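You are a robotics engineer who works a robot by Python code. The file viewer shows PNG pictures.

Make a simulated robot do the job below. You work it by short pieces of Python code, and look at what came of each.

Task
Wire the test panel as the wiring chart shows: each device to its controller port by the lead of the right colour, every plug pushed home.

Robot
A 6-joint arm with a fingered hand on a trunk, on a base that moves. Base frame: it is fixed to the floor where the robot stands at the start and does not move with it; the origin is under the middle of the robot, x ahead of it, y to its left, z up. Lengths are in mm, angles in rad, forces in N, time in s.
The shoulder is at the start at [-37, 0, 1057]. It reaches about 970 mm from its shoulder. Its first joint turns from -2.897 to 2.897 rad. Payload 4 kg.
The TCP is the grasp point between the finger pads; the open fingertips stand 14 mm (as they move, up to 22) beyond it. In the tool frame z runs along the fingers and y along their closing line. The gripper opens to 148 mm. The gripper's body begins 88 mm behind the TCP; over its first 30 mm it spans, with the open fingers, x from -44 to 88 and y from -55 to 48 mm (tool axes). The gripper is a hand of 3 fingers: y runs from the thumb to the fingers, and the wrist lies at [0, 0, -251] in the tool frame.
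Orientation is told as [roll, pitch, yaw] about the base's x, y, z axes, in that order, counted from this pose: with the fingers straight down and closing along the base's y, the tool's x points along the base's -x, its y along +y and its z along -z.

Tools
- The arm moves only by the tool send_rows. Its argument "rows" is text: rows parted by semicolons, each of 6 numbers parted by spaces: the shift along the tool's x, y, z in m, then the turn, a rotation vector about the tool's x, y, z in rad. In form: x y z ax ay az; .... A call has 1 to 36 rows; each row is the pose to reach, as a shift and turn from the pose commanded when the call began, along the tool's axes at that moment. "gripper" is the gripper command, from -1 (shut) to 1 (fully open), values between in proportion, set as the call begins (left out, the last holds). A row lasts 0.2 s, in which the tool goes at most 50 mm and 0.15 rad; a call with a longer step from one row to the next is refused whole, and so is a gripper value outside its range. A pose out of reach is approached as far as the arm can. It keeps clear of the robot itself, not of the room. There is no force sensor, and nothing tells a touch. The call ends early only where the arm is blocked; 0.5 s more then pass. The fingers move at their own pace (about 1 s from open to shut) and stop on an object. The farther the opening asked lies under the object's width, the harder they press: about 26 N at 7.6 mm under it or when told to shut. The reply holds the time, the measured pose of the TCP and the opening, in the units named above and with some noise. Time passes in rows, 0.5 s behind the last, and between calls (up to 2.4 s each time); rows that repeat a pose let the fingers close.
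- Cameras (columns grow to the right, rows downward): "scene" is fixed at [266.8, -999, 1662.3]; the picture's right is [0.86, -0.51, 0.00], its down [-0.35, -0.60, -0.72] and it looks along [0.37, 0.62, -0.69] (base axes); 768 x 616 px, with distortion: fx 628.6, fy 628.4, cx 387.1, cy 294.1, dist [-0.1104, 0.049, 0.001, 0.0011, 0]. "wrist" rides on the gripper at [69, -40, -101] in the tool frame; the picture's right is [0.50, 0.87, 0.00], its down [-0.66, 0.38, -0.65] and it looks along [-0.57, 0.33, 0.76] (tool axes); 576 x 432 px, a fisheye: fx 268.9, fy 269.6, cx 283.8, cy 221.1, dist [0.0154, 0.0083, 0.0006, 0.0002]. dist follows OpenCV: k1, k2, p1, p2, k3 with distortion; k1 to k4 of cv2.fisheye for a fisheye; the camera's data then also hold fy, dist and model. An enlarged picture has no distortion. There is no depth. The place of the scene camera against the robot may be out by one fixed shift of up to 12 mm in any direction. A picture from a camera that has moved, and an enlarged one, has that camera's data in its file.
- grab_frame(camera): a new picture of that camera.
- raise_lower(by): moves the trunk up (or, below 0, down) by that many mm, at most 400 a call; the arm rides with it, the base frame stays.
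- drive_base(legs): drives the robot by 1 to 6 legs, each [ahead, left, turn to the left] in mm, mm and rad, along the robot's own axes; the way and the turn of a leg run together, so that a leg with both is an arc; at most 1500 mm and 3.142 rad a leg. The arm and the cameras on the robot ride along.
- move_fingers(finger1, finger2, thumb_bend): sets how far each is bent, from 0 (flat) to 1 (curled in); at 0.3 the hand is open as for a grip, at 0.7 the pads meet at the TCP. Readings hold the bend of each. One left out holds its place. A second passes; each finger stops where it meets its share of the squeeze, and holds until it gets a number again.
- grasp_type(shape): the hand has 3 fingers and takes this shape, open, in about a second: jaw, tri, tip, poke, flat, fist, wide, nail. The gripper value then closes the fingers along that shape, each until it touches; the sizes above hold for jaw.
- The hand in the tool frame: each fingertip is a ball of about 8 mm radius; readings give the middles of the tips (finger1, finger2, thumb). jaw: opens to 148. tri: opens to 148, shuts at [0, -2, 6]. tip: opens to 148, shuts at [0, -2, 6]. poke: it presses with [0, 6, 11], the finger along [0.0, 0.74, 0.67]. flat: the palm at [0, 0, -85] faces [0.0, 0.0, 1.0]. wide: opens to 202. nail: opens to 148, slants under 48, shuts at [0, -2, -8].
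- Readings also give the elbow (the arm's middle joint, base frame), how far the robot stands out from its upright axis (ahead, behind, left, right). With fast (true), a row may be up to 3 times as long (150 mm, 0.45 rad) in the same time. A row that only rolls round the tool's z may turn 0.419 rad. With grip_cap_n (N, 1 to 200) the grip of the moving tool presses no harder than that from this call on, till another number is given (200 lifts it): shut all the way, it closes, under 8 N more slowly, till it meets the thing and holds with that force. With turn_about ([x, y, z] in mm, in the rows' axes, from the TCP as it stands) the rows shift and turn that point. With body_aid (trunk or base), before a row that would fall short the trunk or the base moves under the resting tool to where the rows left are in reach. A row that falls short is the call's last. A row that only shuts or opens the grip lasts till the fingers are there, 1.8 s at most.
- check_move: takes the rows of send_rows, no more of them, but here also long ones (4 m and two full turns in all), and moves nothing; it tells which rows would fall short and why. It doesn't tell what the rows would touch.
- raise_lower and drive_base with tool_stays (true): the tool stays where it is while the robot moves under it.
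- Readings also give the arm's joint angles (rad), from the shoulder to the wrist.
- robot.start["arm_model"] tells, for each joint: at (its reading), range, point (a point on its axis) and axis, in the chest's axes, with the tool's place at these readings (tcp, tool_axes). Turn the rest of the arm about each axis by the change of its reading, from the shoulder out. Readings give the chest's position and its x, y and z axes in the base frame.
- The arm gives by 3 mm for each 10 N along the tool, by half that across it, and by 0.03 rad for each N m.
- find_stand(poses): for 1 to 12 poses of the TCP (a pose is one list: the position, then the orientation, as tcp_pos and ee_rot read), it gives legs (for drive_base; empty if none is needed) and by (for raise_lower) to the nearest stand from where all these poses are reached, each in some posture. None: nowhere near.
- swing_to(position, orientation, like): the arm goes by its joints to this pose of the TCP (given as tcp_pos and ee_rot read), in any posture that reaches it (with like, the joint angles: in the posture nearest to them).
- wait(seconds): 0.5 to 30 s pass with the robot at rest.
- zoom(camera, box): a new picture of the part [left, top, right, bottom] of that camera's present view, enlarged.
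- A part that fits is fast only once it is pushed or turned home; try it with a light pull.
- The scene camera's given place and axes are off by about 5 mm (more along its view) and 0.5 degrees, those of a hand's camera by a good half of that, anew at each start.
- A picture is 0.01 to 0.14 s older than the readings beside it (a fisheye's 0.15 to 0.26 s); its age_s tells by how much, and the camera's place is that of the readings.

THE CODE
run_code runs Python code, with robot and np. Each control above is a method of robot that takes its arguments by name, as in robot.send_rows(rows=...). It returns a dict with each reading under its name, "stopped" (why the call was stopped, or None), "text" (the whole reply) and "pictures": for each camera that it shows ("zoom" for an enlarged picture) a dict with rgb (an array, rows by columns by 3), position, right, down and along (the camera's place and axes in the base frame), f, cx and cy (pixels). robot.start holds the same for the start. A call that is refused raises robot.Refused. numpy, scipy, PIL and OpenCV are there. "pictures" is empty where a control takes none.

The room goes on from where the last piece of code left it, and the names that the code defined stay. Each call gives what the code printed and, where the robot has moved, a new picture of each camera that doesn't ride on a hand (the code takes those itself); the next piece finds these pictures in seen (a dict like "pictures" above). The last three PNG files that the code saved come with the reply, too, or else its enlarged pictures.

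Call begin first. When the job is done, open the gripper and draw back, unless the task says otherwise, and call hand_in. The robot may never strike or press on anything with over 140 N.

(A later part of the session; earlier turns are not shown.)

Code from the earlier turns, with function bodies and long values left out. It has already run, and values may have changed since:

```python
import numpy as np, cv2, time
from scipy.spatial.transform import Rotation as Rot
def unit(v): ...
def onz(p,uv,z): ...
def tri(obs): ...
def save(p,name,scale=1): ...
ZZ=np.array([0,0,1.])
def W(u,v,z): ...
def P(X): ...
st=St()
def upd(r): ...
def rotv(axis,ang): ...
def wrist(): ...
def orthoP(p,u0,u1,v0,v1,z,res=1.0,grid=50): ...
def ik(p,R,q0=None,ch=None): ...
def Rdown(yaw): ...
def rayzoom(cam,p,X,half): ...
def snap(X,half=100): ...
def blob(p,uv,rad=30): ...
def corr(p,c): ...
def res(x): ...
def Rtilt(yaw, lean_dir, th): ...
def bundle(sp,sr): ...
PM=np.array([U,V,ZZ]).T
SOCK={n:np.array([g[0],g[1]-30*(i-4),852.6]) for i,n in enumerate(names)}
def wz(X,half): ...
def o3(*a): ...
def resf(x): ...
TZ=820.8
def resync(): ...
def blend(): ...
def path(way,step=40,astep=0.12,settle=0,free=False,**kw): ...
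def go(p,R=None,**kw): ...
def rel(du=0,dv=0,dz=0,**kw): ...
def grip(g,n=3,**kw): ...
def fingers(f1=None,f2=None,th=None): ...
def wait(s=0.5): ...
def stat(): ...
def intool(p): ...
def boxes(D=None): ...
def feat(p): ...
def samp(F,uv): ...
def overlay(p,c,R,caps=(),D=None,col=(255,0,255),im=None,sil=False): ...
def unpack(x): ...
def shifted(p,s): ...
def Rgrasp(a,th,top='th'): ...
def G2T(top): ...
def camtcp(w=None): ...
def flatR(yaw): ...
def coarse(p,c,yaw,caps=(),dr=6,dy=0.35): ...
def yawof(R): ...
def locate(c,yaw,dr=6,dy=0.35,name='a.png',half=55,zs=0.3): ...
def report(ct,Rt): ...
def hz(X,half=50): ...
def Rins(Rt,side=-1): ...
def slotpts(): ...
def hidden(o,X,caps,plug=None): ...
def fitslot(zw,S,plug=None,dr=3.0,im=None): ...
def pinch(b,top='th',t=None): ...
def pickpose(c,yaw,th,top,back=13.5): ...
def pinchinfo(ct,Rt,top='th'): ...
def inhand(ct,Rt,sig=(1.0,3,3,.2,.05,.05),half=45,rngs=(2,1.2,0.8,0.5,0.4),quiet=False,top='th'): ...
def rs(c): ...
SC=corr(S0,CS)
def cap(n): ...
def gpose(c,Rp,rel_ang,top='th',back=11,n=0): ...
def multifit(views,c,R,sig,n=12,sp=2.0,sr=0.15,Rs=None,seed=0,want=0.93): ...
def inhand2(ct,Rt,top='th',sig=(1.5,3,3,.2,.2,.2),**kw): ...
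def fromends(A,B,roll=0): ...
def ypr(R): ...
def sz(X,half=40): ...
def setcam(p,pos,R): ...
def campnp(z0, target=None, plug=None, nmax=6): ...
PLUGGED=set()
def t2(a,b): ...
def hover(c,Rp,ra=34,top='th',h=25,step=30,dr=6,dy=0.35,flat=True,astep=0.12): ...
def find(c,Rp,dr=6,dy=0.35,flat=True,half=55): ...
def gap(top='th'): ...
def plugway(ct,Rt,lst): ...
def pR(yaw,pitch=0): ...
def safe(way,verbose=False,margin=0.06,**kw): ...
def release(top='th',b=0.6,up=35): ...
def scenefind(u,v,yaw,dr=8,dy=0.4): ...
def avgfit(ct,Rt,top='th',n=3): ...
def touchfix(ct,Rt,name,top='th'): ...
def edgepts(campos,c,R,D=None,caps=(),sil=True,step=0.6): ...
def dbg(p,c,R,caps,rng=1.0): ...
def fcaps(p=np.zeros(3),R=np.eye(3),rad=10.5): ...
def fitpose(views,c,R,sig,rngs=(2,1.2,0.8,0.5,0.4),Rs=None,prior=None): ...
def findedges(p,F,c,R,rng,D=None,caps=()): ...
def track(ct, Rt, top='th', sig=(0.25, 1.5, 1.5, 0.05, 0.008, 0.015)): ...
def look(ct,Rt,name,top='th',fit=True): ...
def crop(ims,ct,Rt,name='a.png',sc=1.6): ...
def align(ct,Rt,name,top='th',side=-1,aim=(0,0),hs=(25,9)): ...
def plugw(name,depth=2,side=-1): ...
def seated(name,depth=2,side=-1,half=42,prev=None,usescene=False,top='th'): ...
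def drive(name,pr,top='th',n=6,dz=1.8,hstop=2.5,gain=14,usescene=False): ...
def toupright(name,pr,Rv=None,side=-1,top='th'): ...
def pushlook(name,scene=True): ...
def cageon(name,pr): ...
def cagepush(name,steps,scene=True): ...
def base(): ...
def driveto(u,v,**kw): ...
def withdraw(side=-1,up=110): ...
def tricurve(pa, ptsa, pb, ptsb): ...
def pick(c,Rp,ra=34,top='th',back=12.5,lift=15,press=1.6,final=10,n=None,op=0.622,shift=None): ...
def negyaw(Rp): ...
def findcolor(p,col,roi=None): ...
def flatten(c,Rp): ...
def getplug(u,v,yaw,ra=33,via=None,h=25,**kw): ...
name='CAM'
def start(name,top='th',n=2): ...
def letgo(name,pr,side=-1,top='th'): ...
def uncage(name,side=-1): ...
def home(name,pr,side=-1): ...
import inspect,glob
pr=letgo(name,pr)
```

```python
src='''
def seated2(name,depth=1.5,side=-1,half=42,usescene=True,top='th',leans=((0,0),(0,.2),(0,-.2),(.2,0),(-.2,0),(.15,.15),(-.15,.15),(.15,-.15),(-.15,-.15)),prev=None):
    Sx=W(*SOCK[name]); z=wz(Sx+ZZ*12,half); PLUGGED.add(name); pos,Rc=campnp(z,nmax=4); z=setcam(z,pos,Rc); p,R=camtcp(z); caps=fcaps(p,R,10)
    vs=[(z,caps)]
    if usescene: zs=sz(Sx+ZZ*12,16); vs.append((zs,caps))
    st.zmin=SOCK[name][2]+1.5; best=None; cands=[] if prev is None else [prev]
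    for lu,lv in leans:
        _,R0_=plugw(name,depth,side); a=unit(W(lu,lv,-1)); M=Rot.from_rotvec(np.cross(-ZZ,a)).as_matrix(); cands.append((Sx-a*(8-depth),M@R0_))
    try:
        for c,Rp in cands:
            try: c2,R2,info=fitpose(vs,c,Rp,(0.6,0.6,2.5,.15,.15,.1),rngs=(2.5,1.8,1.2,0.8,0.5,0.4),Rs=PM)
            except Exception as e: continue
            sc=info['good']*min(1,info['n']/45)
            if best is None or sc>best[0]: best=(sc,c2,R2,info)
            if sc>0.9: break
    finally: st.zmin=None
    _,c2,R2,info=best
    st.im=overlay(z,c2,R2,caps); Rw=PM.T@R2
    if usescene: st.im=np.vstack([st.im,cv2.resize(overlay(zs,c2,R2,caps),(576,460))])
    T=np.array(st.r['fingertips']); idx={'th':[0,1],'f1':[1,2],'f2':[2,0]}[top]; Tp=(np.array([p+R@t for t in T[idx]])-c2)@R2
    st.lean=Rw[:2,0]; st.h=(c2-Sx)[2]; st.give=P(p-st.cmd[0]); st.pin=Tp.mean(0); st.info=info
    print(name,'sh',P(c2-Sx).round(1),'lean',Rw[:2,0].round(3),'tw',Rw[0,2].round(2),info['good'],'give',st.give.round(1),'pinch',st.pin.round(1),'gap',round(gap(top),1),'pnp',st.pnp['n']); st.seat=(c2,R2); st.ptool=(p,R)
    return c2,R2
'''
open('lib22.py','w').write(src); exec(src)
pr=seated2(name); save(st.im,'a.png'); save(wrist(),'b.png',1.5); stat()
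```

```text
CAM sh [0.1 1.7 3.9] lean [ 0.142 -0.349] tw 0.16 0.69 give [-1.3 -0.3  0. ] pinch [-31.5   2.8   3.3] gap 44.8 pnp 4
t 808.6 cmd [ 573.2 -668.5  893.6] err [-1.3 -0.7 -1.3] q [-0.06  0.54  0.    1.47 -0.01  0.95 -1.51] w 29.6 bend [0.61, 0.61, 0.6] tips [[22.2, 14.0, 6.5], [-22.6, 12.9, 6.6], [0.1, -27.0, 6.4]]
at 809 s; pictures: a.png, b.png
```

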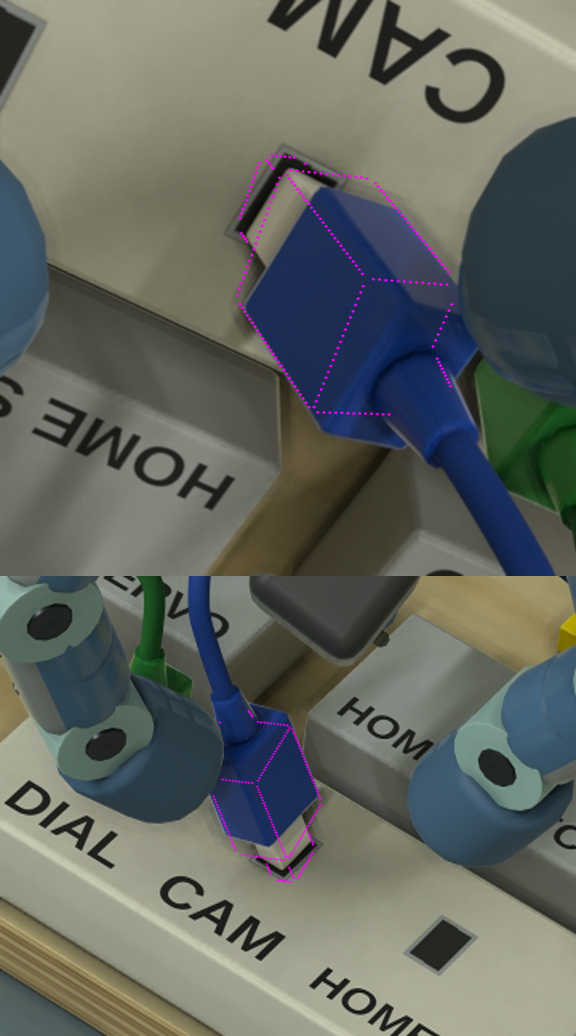

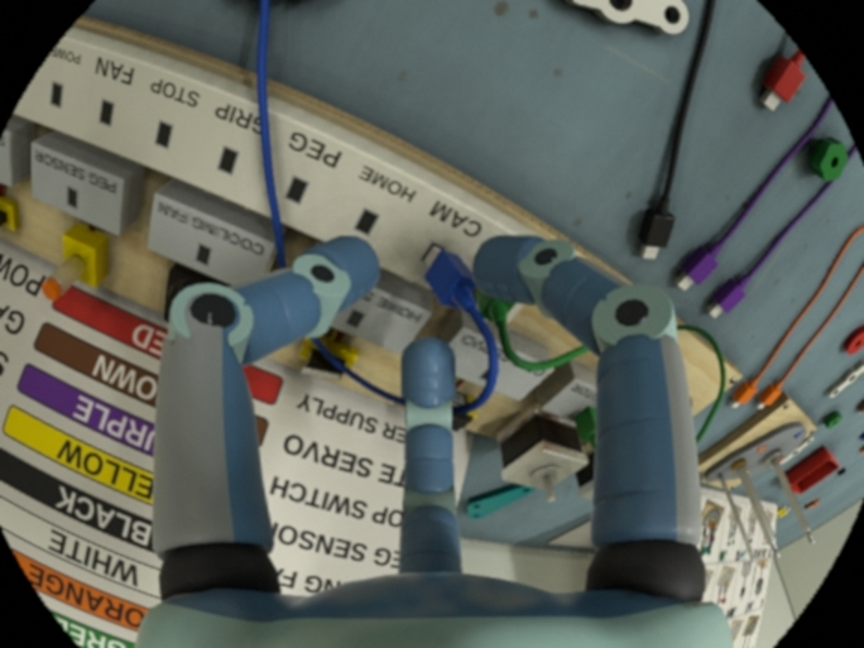

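```python
Sx=W(*SOCK[name]); z=wz(Sx+ZZ*12,42); pos,Rc=campnp(z,nmax=4); z=setcam(z,pos,Rc); zs=sz(Sx+ZZ*12,16); print(zs['rgb'].shape)
k=zs['rgb'].shape[1]/576
X,res=tri([(z,(452,447)),(zs,(227*k,(695-576)*k))]); print(P(X-Sx),res)
p,R=camtcp(z); caps=fcaps(p,R,10)
a=unit(Sx-ZZ*1-X); _,R0_=plugw(name); M=Rot.from_rotvec(np.cross(-ZZ,a)).as_matrix(); c=X+26*a; Rp=M@R0_
print(P(c-Sx),P(a))
i0=overlay(z,c,Rp,caps); i1=cv2.resize(overlay(zs,c,Rp,caps),(576,460))
c2,R2,info=fitpose([(z,caps),(zs,caps)],c,Rp,(1,1,1,.05,.05,.15),rngs=(1.2,0.8,0.5,0.4),Rs=PM); print(P(c2-Sx),P(R2[:,0]),info)
save(np.hstack([np.vstack([i0,i1]),np.vstack([overlay(z,c2,R2,caps),cv2.resize(overlay(zs,c2,R2,caps),(576,460))])]),'a.png')
```

```text
(614, 768, 3)
[-3.119 12.622 30.712] [0.31 0.31]
[-0.753  3.047  6.656] [ 0.091 -0.368 -0.925]
[-0.326  3.053  6.585] [ 0.094 -0.403 -0.91 ] {'n': 265, 'good': 0.94}
at 809 s; pictures: a.png
```

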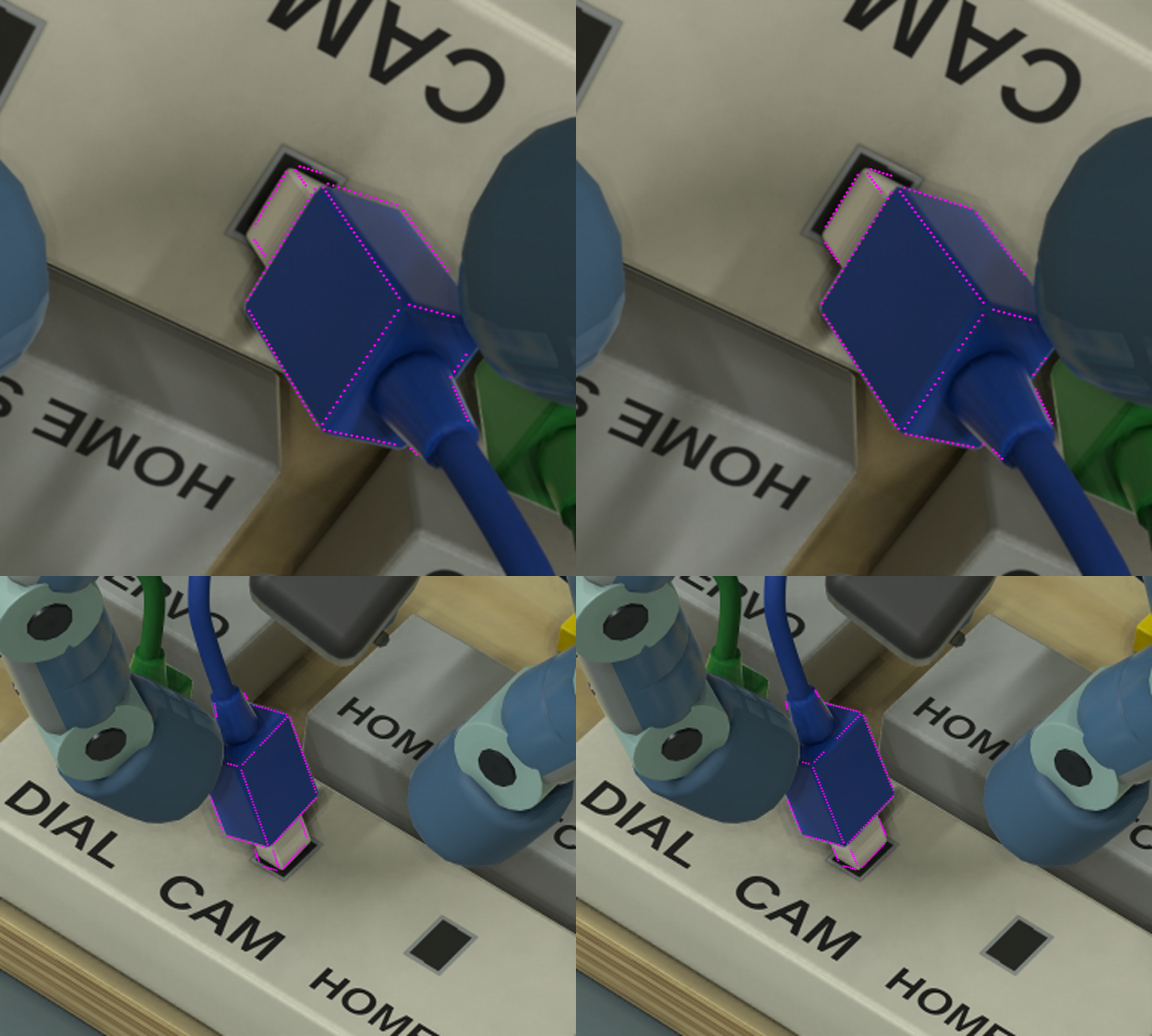

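```python
pr=(c2,R2); st.ptool=(p,R)
za=sz(Sx+W(20,0,45),45); zb=wz(Sx+W(30,5,45),110)
save(za,'a.png'); save(zb,'b.png',1.3)
```

```text
at 809 s; pictures: a.png, b.png
```

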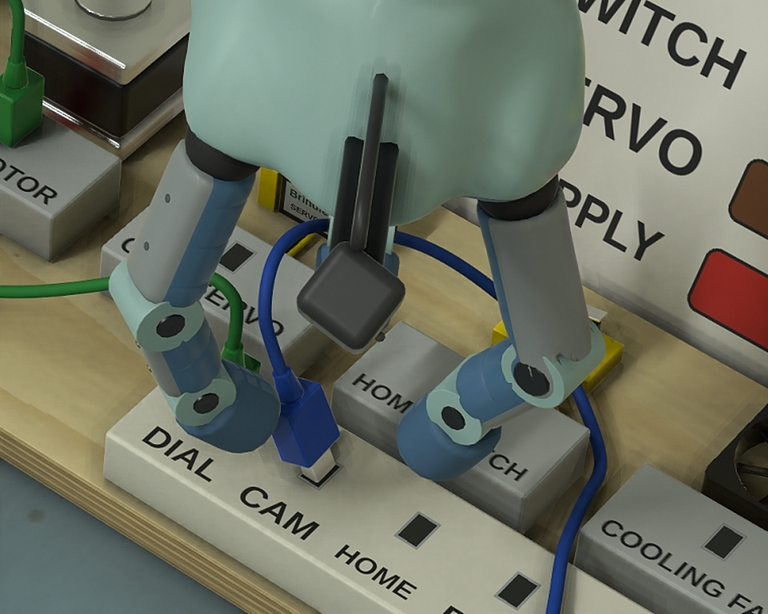

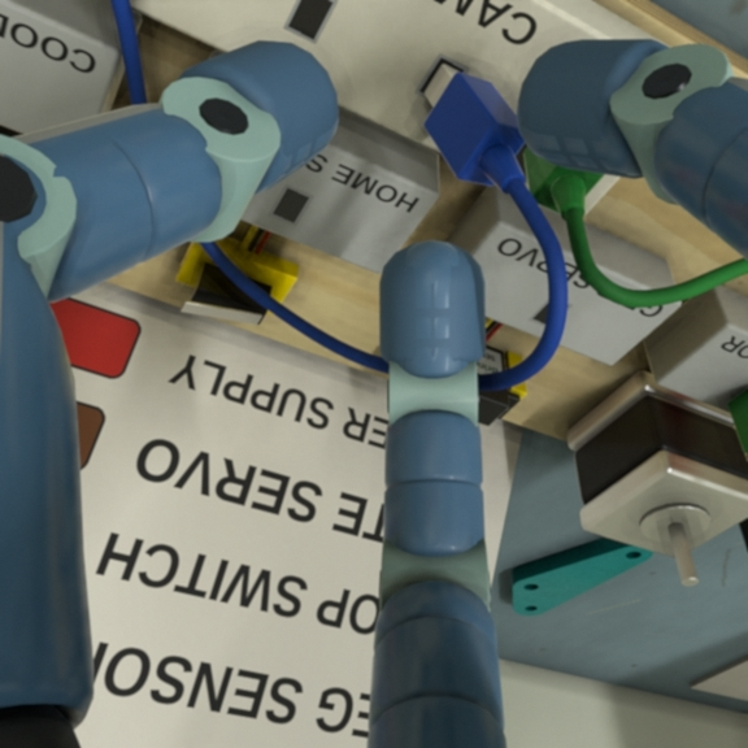

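```python
src='''
def retrack(name,pr,half=42,usescene=True,n=6):
    Sx=W(*SOCK[name]); z=wz(Sx+ZZ*12,half); PLUGGED.add(name); pos,Rc=campnp(z,nmax=4); z=setcam(z,pos,Rc); p,R=camtcp(z); caps=fcaps(p,R,10)
    vs=[(z,caps)]
    if usescene: zs=sz(Sx+ZZ*12,16); vs.append((zs,caps))
    c0,R0_=pr; tip=c0+8*R0_[:,0]; best=None; st.zmin=SOCK[name][2]+0.8
    try:
        for lu,lv in [(0,0),(0,.15),(0,-.15),(.15,0),(-.15,0),(0,.3),(0,-.3),(.15,.15),(-.15,.15),(.15,-.15),(-.15,-.15),(0,.45),(0,-.45),(.3,0),(-.3,0)]:
            M=Rot.from_rotvec(np.cross(-ZZ,W(lu,lv,0))).as_matrix(); Rp=M@R0_; c=tip-8*Rp[:,0]
            try: c2,R2,info=fitpose(vs,c,Rp,(0.8,0.8,1.0,.1,.1,.1),rngs=(2,1.5,1.0,0.7,0.5,0.4),Rs=PM)
            except Exception as e: continue
            sc=info['good']*min(1,info['n']/45)
            if best is None or sc>best[0]: best=(sc,c2,R2,info)
            if sc>0.87: break
    finally: st.zmin=None
    _,c2,R2,info=best
    st.im=overlay(z,c2,R2,caps); Rw=PM.T@R2
    if usescene: st.im=np.vstack([st.im,cv2.resize(overlay(zs,c2,R2,caps),(576,460))])
    st.lean=Rw[:2,0]; st.h=(c2-Sx)[2]; st.give=P(p-st.cmd[0]); st.info=info
    st.T=np.array([P(p+R@t-Sx) for t in np.array(st.r['fingertips'])])
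    print(name,'sh',P(c2-Sx).round(1),'lean',Rw[:2,0].round(3),'tw',Rw[0,2].round(2),info['good'],'cone',P(c2-25*R2[:,0]-Sx).round(1),'tips',st.T.round(1).tolist()); st.seat=(c2,R2); st.ptool=(p,R)
    return c2,R2
'''
open('lib22.py','a').write(src); exec(src)
upd(robot.move_fingers(finger2=0.67)); wait(0.5); pr=retrack(name,pr); i0=st.im
rel(-2,7,0,step=3); wait(0.5); pr=retrack(name,pr); save(np.hstack([i0,st.im]),'a.png',0.8)
```

```text
CAM sh [-0.4  3.1  6.7] lean [ 0.094 -0.399] tw -0.04 0.95 cone [-2.7 13.  29.5] tips [[-23.5, 10.8, 34.6], [10.4, 3.8, 34.7], [-1.4, -30.3, 34.6]]
CAM sh [-0.4  3.4  6.6] lean [ 0.086 -0.462] tw -0.05 0.95 cone [-2.5 14.9 28.7] tips [[-25.2, 17.7, 34.1], [8.7, 10.7, 34.3], [-3.2, -23.4, 34.2]]
at 811 s; pictures: scene, a.png
```

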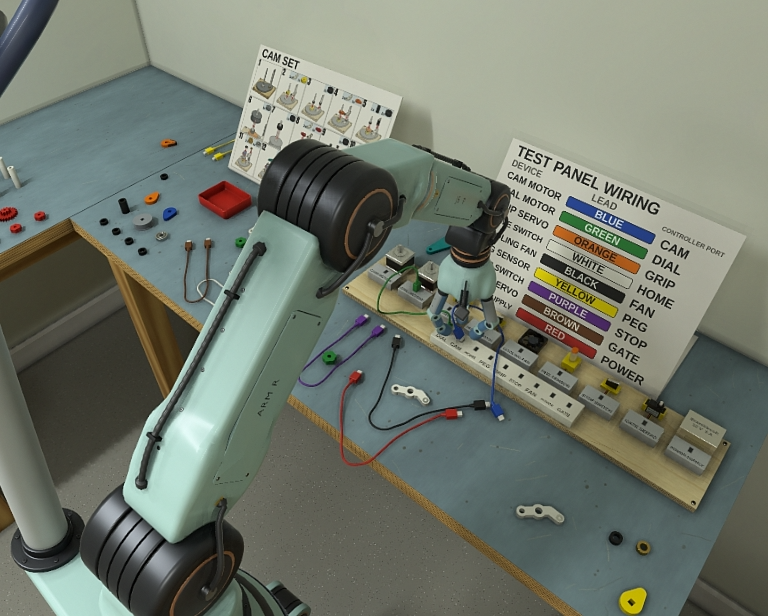

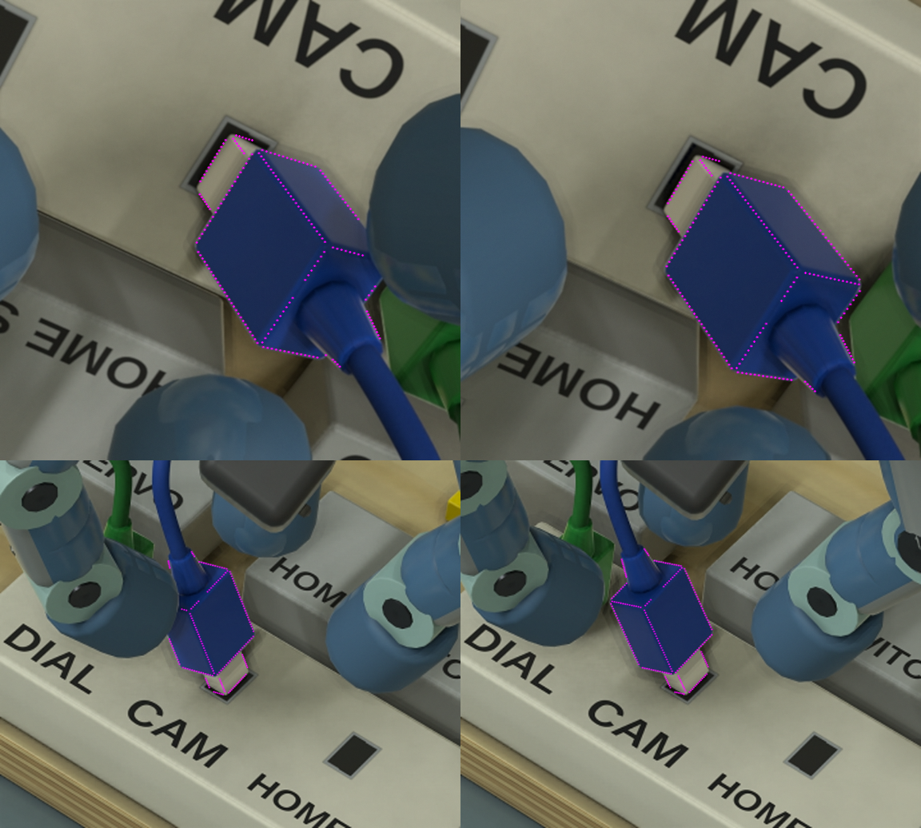

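```python
upd(robot.move_fingers(finger1=0.66)); 
p0,R0_=st.cmd; t2=np.array(st.r['fingertips'][1]); piv=p0+R0_@t2
way=[]
for a in (-0.2,-0.4,-0.6):
    R1=rotv(ZZ,a)@R0_; way.append((piv-R1@t2,R1))
safe(way,step=4,astep=0.07); wait(0.5); pr=retrack(name,pr); save(st.im,'a.png',0.8); save(wrist(),'b.png',1.3)
```

```text
CAM sh [-0.3  3.5  6.6] lean [ 0.078 -0.462] tw -0.03 0.93 cone [-2.3 15.  28.6] tips [[-12.8, 25.8, 35.7], [8.2, 10.7, 35.0], [-20.8, -10.7, 35.1]]
at 815 s; pictures: scene, a.png, b.png
```

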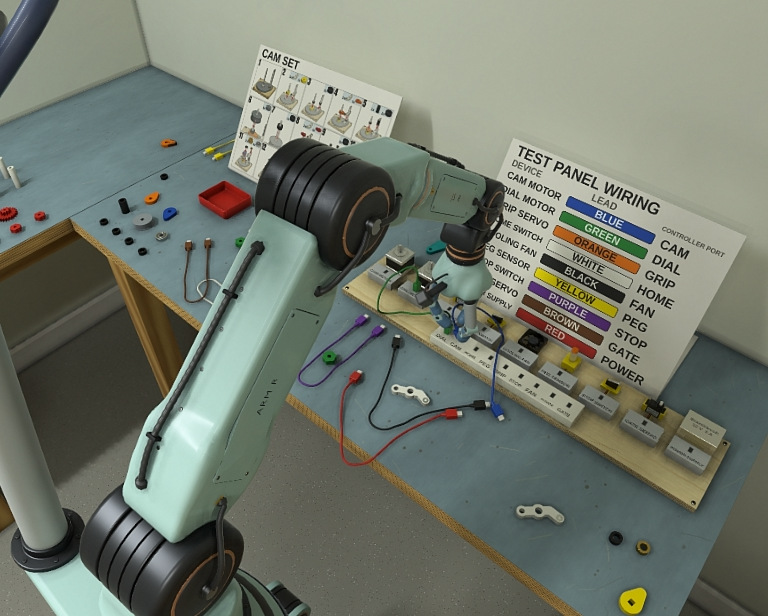

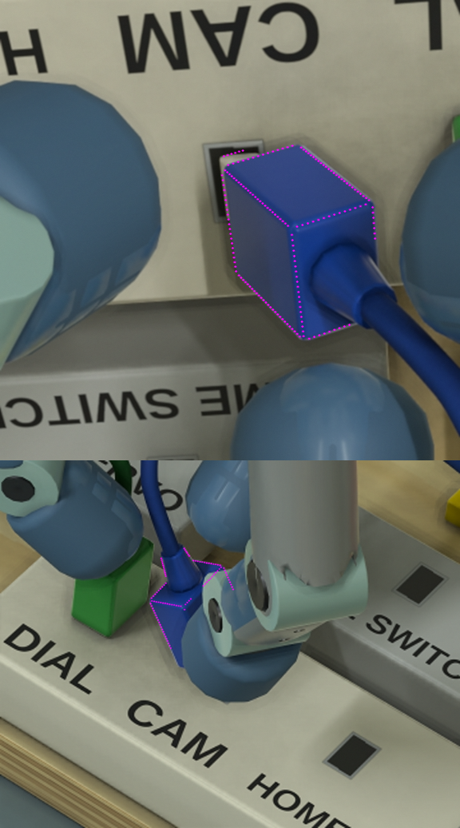

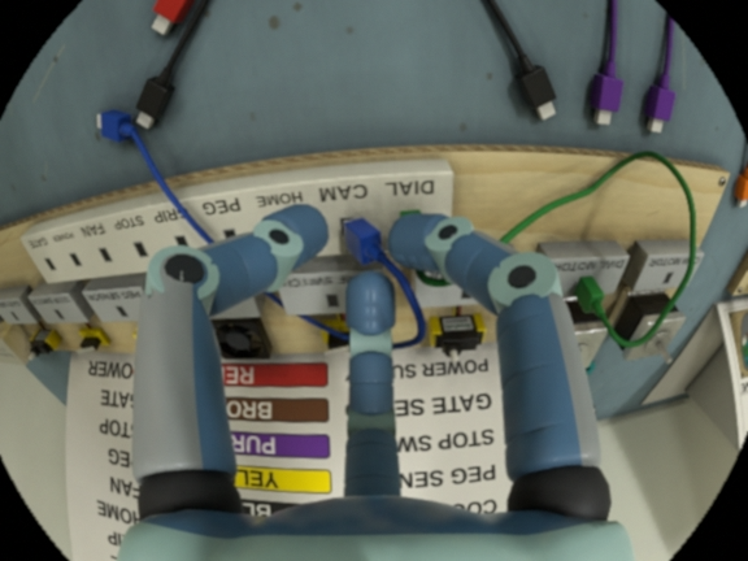

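```python
rel(3,3,-2.5,step=3); cap(20); fingers(0.67,0.67,0.665); fingers(0.71,0.71,0.70); wait(0.5)
i0=pushlook(name)
T=st.T; cen=T[:,:2].mean(0); print(cen)
rel(-cen[0]*0.5,-cen[1]*0.5,0.8,step=2); wait(0.5); i1=pushlook(name)
T=st.T; cen=T[:,:2].mean(0); print(cen)
rel(-cen[0],-cen[1],0.4,step=2); wait(0.5); i2=pushlook(name)
save(np.hstack([i0,i1,i2]),'a.png',0.7)
```

```text
give [-1.8 -0.9  0.6] tips [[-6.5, 21.9, 33.3], [4.6, 12.9, 34.2], [-7.4, 8.0, 32.7]] 3
[-3.076 14.276]
give [-1.5 -0.1  1.8] tips [[-3.2, 14.6, 36.2], [7.7, 6.1, 36.6], [-5.9, 1.2, 35.3]] 3
[-0.446  7.315]
give [-1.8 -0.6  1. ] tips [[-3.2, 6.9, 36.3], [7.2, -1.5, 35.5], [-4.2, -6.3, 35.4]] 3
at 823 s; pictures: scene, a.png
```

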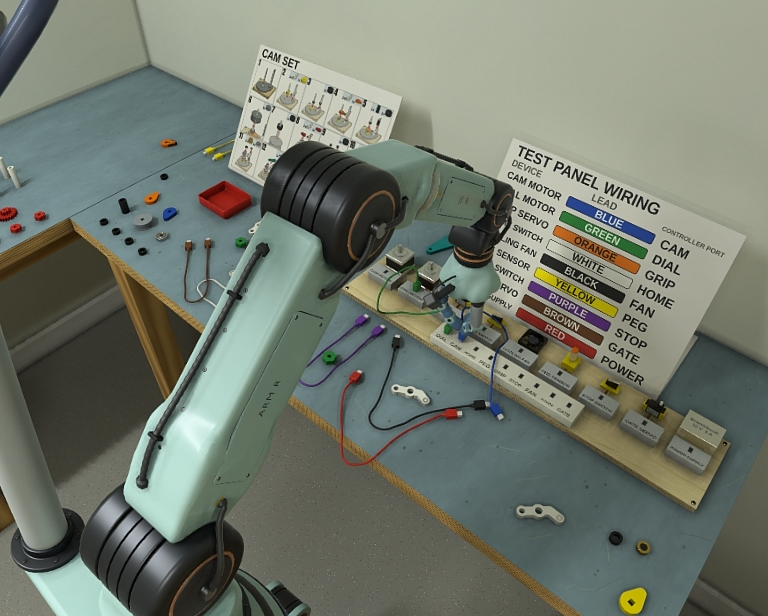

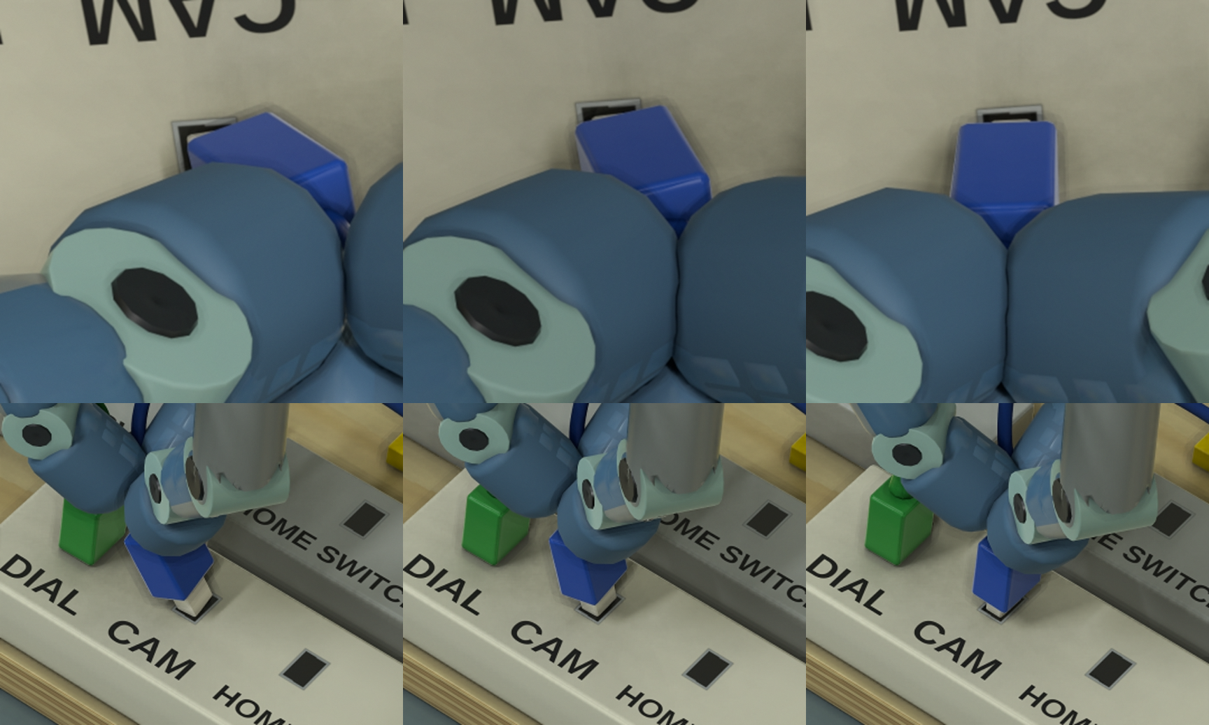

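```python
src='''
def pushhome(name,e,side=-1,first=3,n=12):
    ims=[]
    for i in range(n):
        rel(0,0,-(first if i==0 else 2.2),step=2); wait(0.5); im=pushlook(name,st.usescene); g=st.give[2]-e; h=st.T[:,2].mean()
        if i==1: ims.append(im)
        if np.hypot(*st.T[:,:2].T).max()>12.5 or h<21: print('fingers slid off'); break
        if g>11.5 or (g>8.5 and h<26.3): break
    ims.append(im); return ims
'''
open('lib22.py','a').write(src); exec(src)
fingers(0.68,0.68,0.675); rel(0,0.3,-2.5,step=3); cap(26); fingers(0.715,0.715,0.703); wait(0.5); i0=pushlook(name)
st.e=np.zeros(3)
ims=pushhome(name,0.3,first=2); save(np.hstack([i0]+ims),'a.png',0.7)
```

```text
give [-1.2 -0.2  2.2] tips [[-3.0, 6.0, 33.6], [6.1, -0.7, 35.4], [-3.2, -3.8, 35.9]] 3
give [-1.2 -0.6  1.8] tips [[-2.8, 8.0, 31.3], [9.1, 3.8, 31.1], [-2.5, -2.1, 30.5]] 3
give [-1.3 -0.3  2. ] tips [[-6.1, 2.4, 29.7], [5.8, -2.2, 29.5], [-7.2, -9.4, 30.0]] 3
give [0.2 0.1 4.1] tips [[-2.8, 7.0, 29.3], [3.9, -2.1, 29.8], [-5.0, -8.4, 29.8]] 3
give [-1.5 -0.5  4. ] tips [[-4.7, 5.2, 28.9], [1.3, -7.3, 29.2], [-5.7, -8.3, 25.1]] 3
give [-2.6 -0.5  4.1] tips [[-4.7, 6.1, 29.5], [13.4, 10.6, 22.4], [-7.0, -7.1, 24.4]] 3
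fingers slid off
at 835 s; pictures: scene, a.png
```

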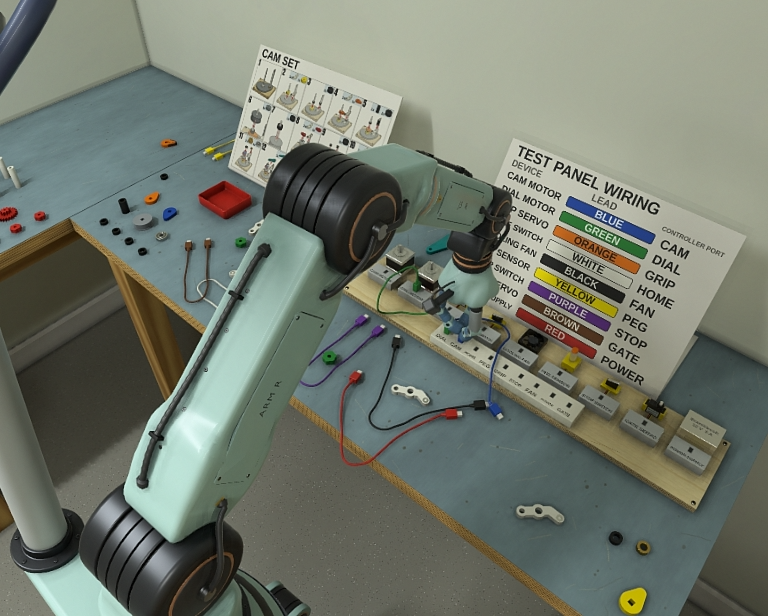

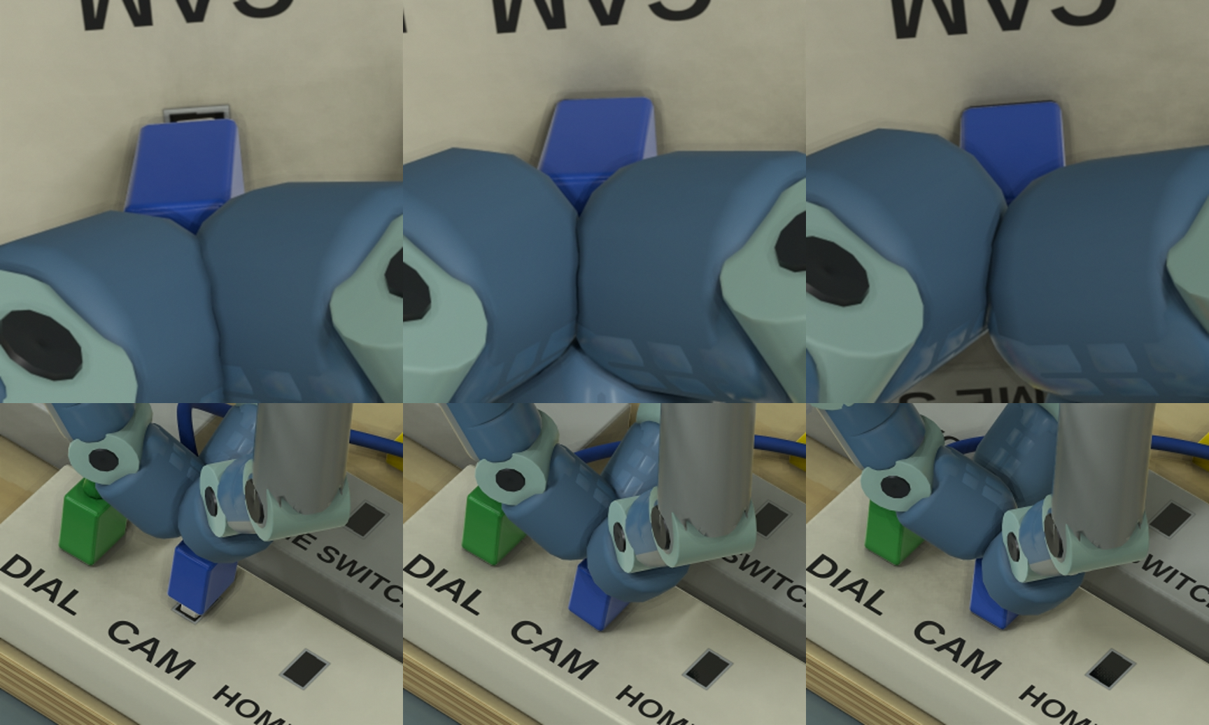

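```python
rel(0,0,5.5,step=4); fingers(0.62,0.62,0.6); wait(0.5)
p0,R0_=st.cmd; safe([(Sx+ZZ*36+W(1,-3,0),Rdown(0))],step=5,astep=0.1); wait(0.5)
pr=seated(name,8,usescene=True); save(st.im,'a.png')
```

```text
CAM sh [-0.1 -0.3 -0.5] lean [-0.018 -0.025] tw 0.01 0.98 give [-1.2 -1.   0.3] pinch [-31.8  -1.   -7.9] gap 39.5 pnp 4
at 839 s; pictures: scene, a.png
```

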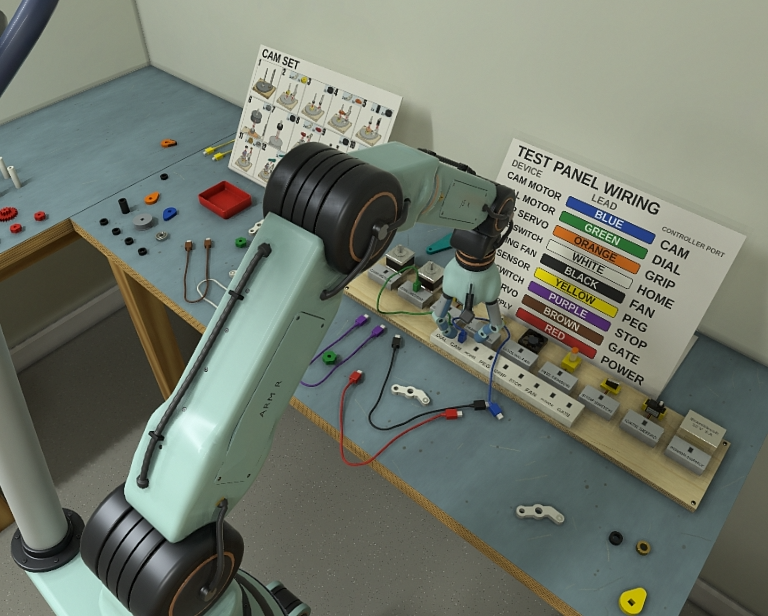

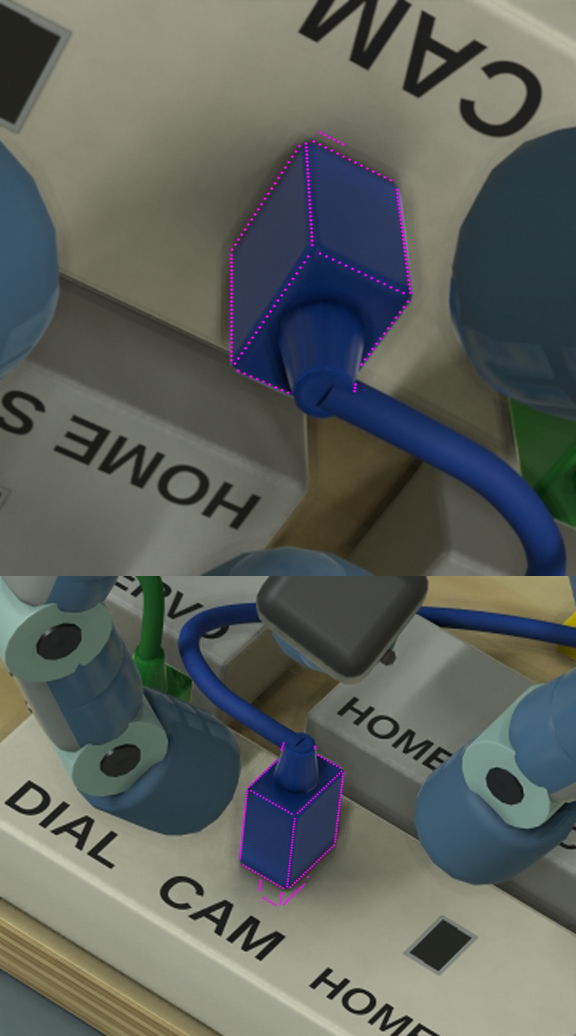

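```python
withdraw(); 
rel(-40,0,40,free=True); wait(0.5)
print(P(onz(SC,(497,412),826)))
z=sz(W(520,-740,850),90); save(z,'a.png'); save(wrist(),'b.png',1.4)
```

```text
[ 505.725 -787.635  826.   ]
at 843 s; pictures: scene, a.png, b.png
```

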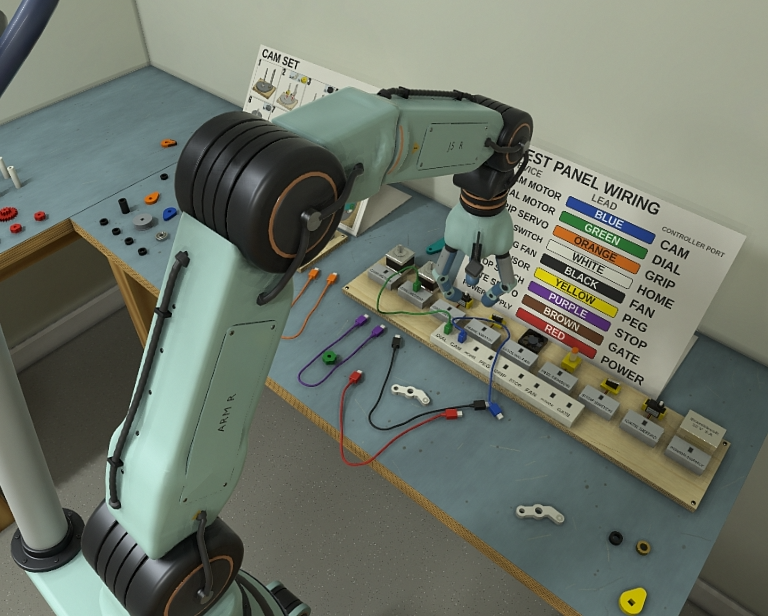

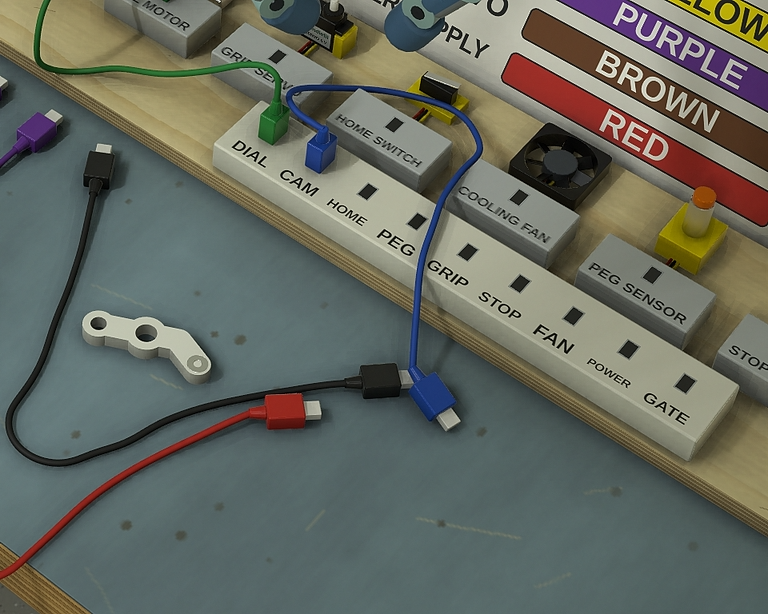

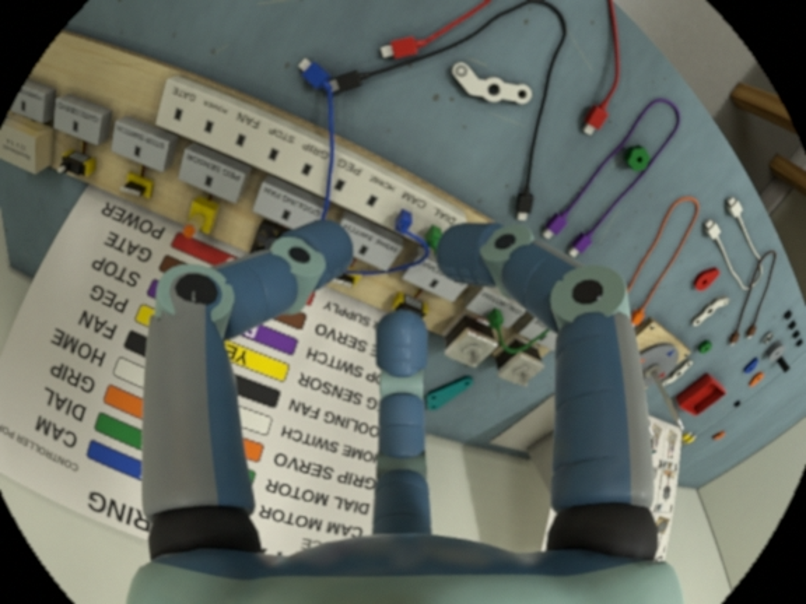

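```python
a=P(onz(z,(441,410),826)); b=P(onz(z,(422,385),826)); print(a,b)
c,Rp=scenefind(a[0],a[1],np.arctan2(a[1]-b[1],a[0]-b[0])); i0=st.im
a=P(onz(z,(398,380),826)); b=P(onz(z,(362,382),826)); print(a,b)
ck,Rk=scenefind(a[0],a[1],np.arctan2(a[1]-b[1],a[0]-b[0])); i1=st.im
save(np.hstack([i0,i1]),'a.png',0.7)
print('black tip in blue frame',(ck+8*Rk[:,0]-c)@Rp,'shoulder',(ck-c)@Rp)
save(orthoP(sz(W(500,-770,826),40),450,550,-830,-720,826,0.15,10),'b.png')
```

```text
[ 503.959 -789.942  826.   ] [ 510.084 -774.977  826.   ]
scene plug [ 503.1 -791.7  826.5] [-1.853  0.265  0.014] {'n': 166, 'good': 0.97}
[ 504.933 -764.586  826.   ] [ 492.581 -752.146  826.   ]
scene plug [ 505.  -764.4  825.9] [-0.758  0.019  0.023] {'n': 179, 'good': 0.82}
black tip in blue frame [-22.123   1.226  -6.777] shoulder [-25.698  -5.895  -7.494]
at 843 s; pictures: a.png, b.png
```

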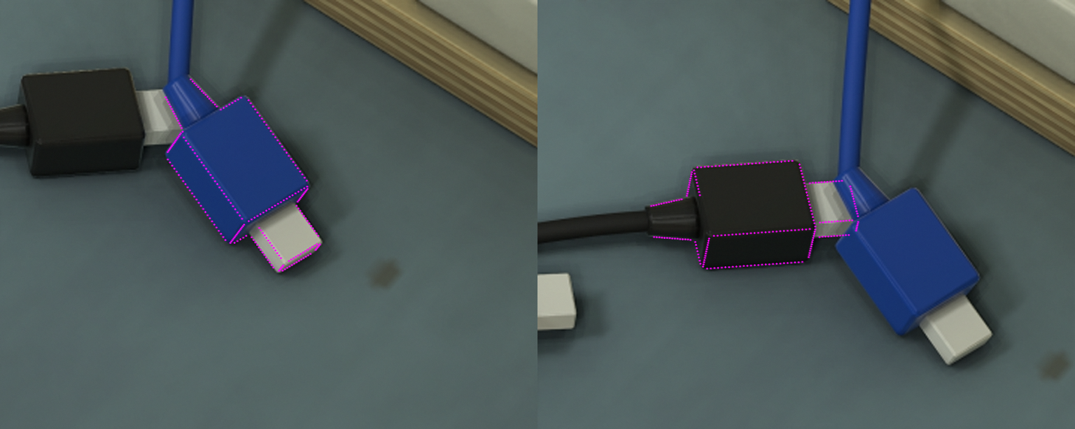

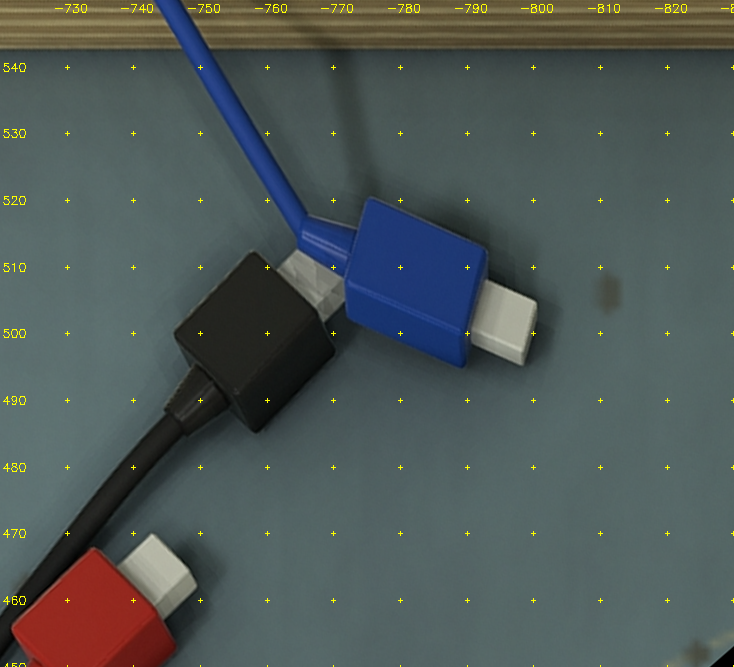

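```python
def prep():
    cap(20); pinch(0.5); pinch(None,t=1.0); pinch(0.56)
prep()
p,R=gpose(c,Rp,70,'th',8,1)
safe([(p+ZZ*110,R),(p+ZZ*60,R)],free=True,verbose=True)
go(p+ZZ*25,R,step=20); wait(0.5)
c,Rp=find(c,Rp,flat=False); save(st.im,'a.png')
```

```text
[[ 0.05  0.26  0.    1.59 -0.02  1.11 -1.52  0.  ]
 [ 0.1   0.29  0.    1.65 -0.05  1.03 -1.45  0.  ]
 [ 0.14  0.33  0.    1.69 -0.07  0.95 -1.38  0.  ]
 [ 0.14  0.4   0.    1.74 -0.08  0.83 -1.37  0.  ]] [ 0.14  0.4   0.    1.74 -0.08  0.83 -1.37  0.  ]
plug [ 502.  -792.4  827.8] [-1.843  0.278  0.089] {'n': 189, 'good': 0.92} low 1.6 e [-0.8 -1.3 -0.3]
at 850 s; pictures: scene, a.png
```

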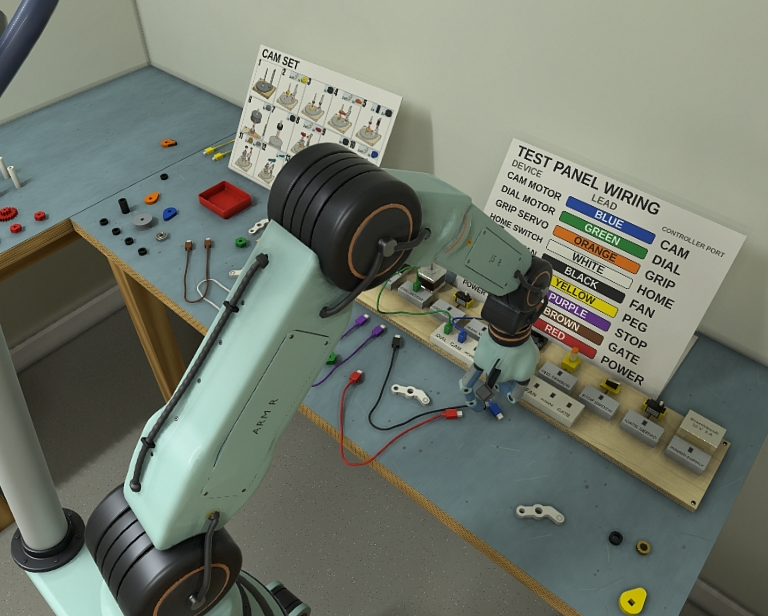

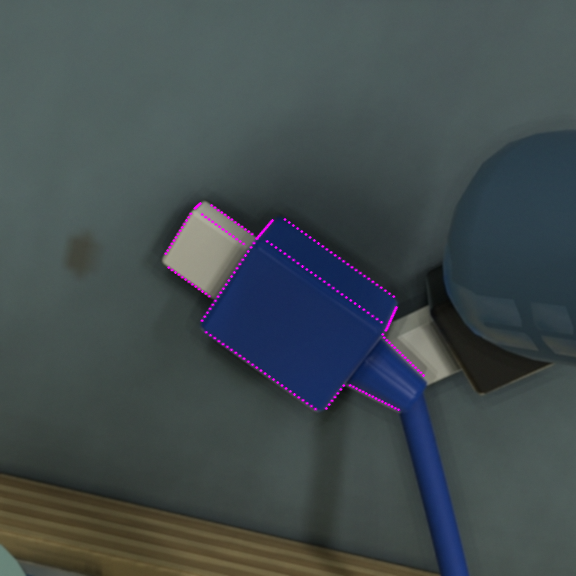

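```python
c=c+np.array([0,0,-1.2])+W(0.5,0.3,0)
ct,Rt=pick(c,Rp,70,back=7.5,lift=14,op=0.63); i0=st.im
p0,R0_=st.cmd; c1=W(490,-835,TZ+5); R1=flatR(-1.75)
safe(plugway(ct,Rt,[(c1+ZZ*14,R1),(c1+ZZ*2.0,R1)]),step=10,astep=0.08); wait(0.5)
release(b=0.6,up=30); wait(0.5)
c,Rp=find(c1,R1); save(np.hstack([i0,st.im]),'a.png',0.8)
```

```text
ez [-0.7  0.6 -0.7] at table 2.0 6 27.2; 27.0
sh [ 3.9  -0.11  8.08] ang 66.7 ax_x 0.106 n_x 0.146 {'n': 126, 'good': 0.87} tips in plug frame [[-6.5, -14.4, -0.2], [-8.1, 12.6, -0.2]]
plug [ 493.6 -825.2  825.8] [-1.657  0.024  0.005] {'n': 135, 'good': 0.91} low 2.2 e [-2.1 -1.9 -0.1]
at 870 s; pictures: scene, a.png
```

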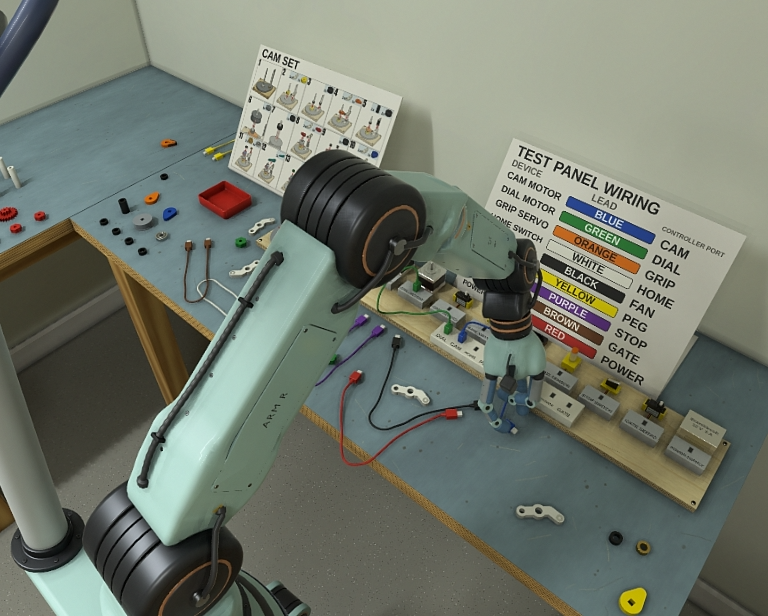

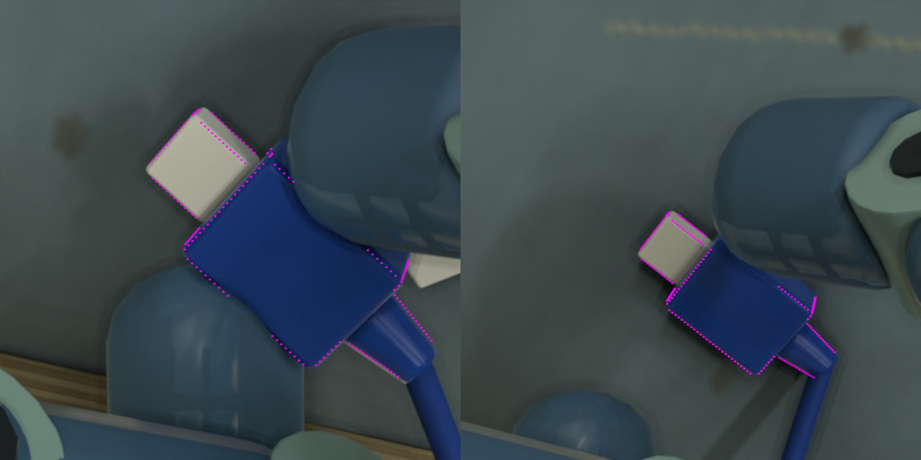

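```python
ct,Rt=pick(*flatten(c,Rp),85,back=9,lift=12); i0=st.im
c1=W(458,-845,TZ+5); R1=flatR(-1.45)
safe(plugway(ct,Rt,[(c1+ZZ*12,R1),(c1+ZZ*10+W(6,8,0),R1),(c1+ZZ*1.5+W(6,8,0),R1)]),step=10,astep=0.08); wait(0.5)
release(b=0.6,up=30); wait(0.5)
c,Rp=find(c1+W(6,8,0),R1,dr=9); save(np.hstack([i0,st.im]),'a.png',0.8); save(wrist(),'b.png',1.3)
```

```text
ez [-0.7 -0.6 -0.5] at table 1.7 6 27.2; 26.8
sh [ 4.18 -2.93  7.93] ang 84.7 ax_x 0.152 n_x 0.187 {'n': 114, 'good': 0.96} tips in plug frame [[-9.5, -14.1, 3.6], [-9.5, 12.5, 0.6]]
plug [ 462.8 -826.4  826.6] [-1.833  0.144  0.133] {'n': 176, 'good': 0.43} low -0.6 e [-1.2  0.3 -0.7]
at 889 s; pictures: scene, a.png, b.png
```

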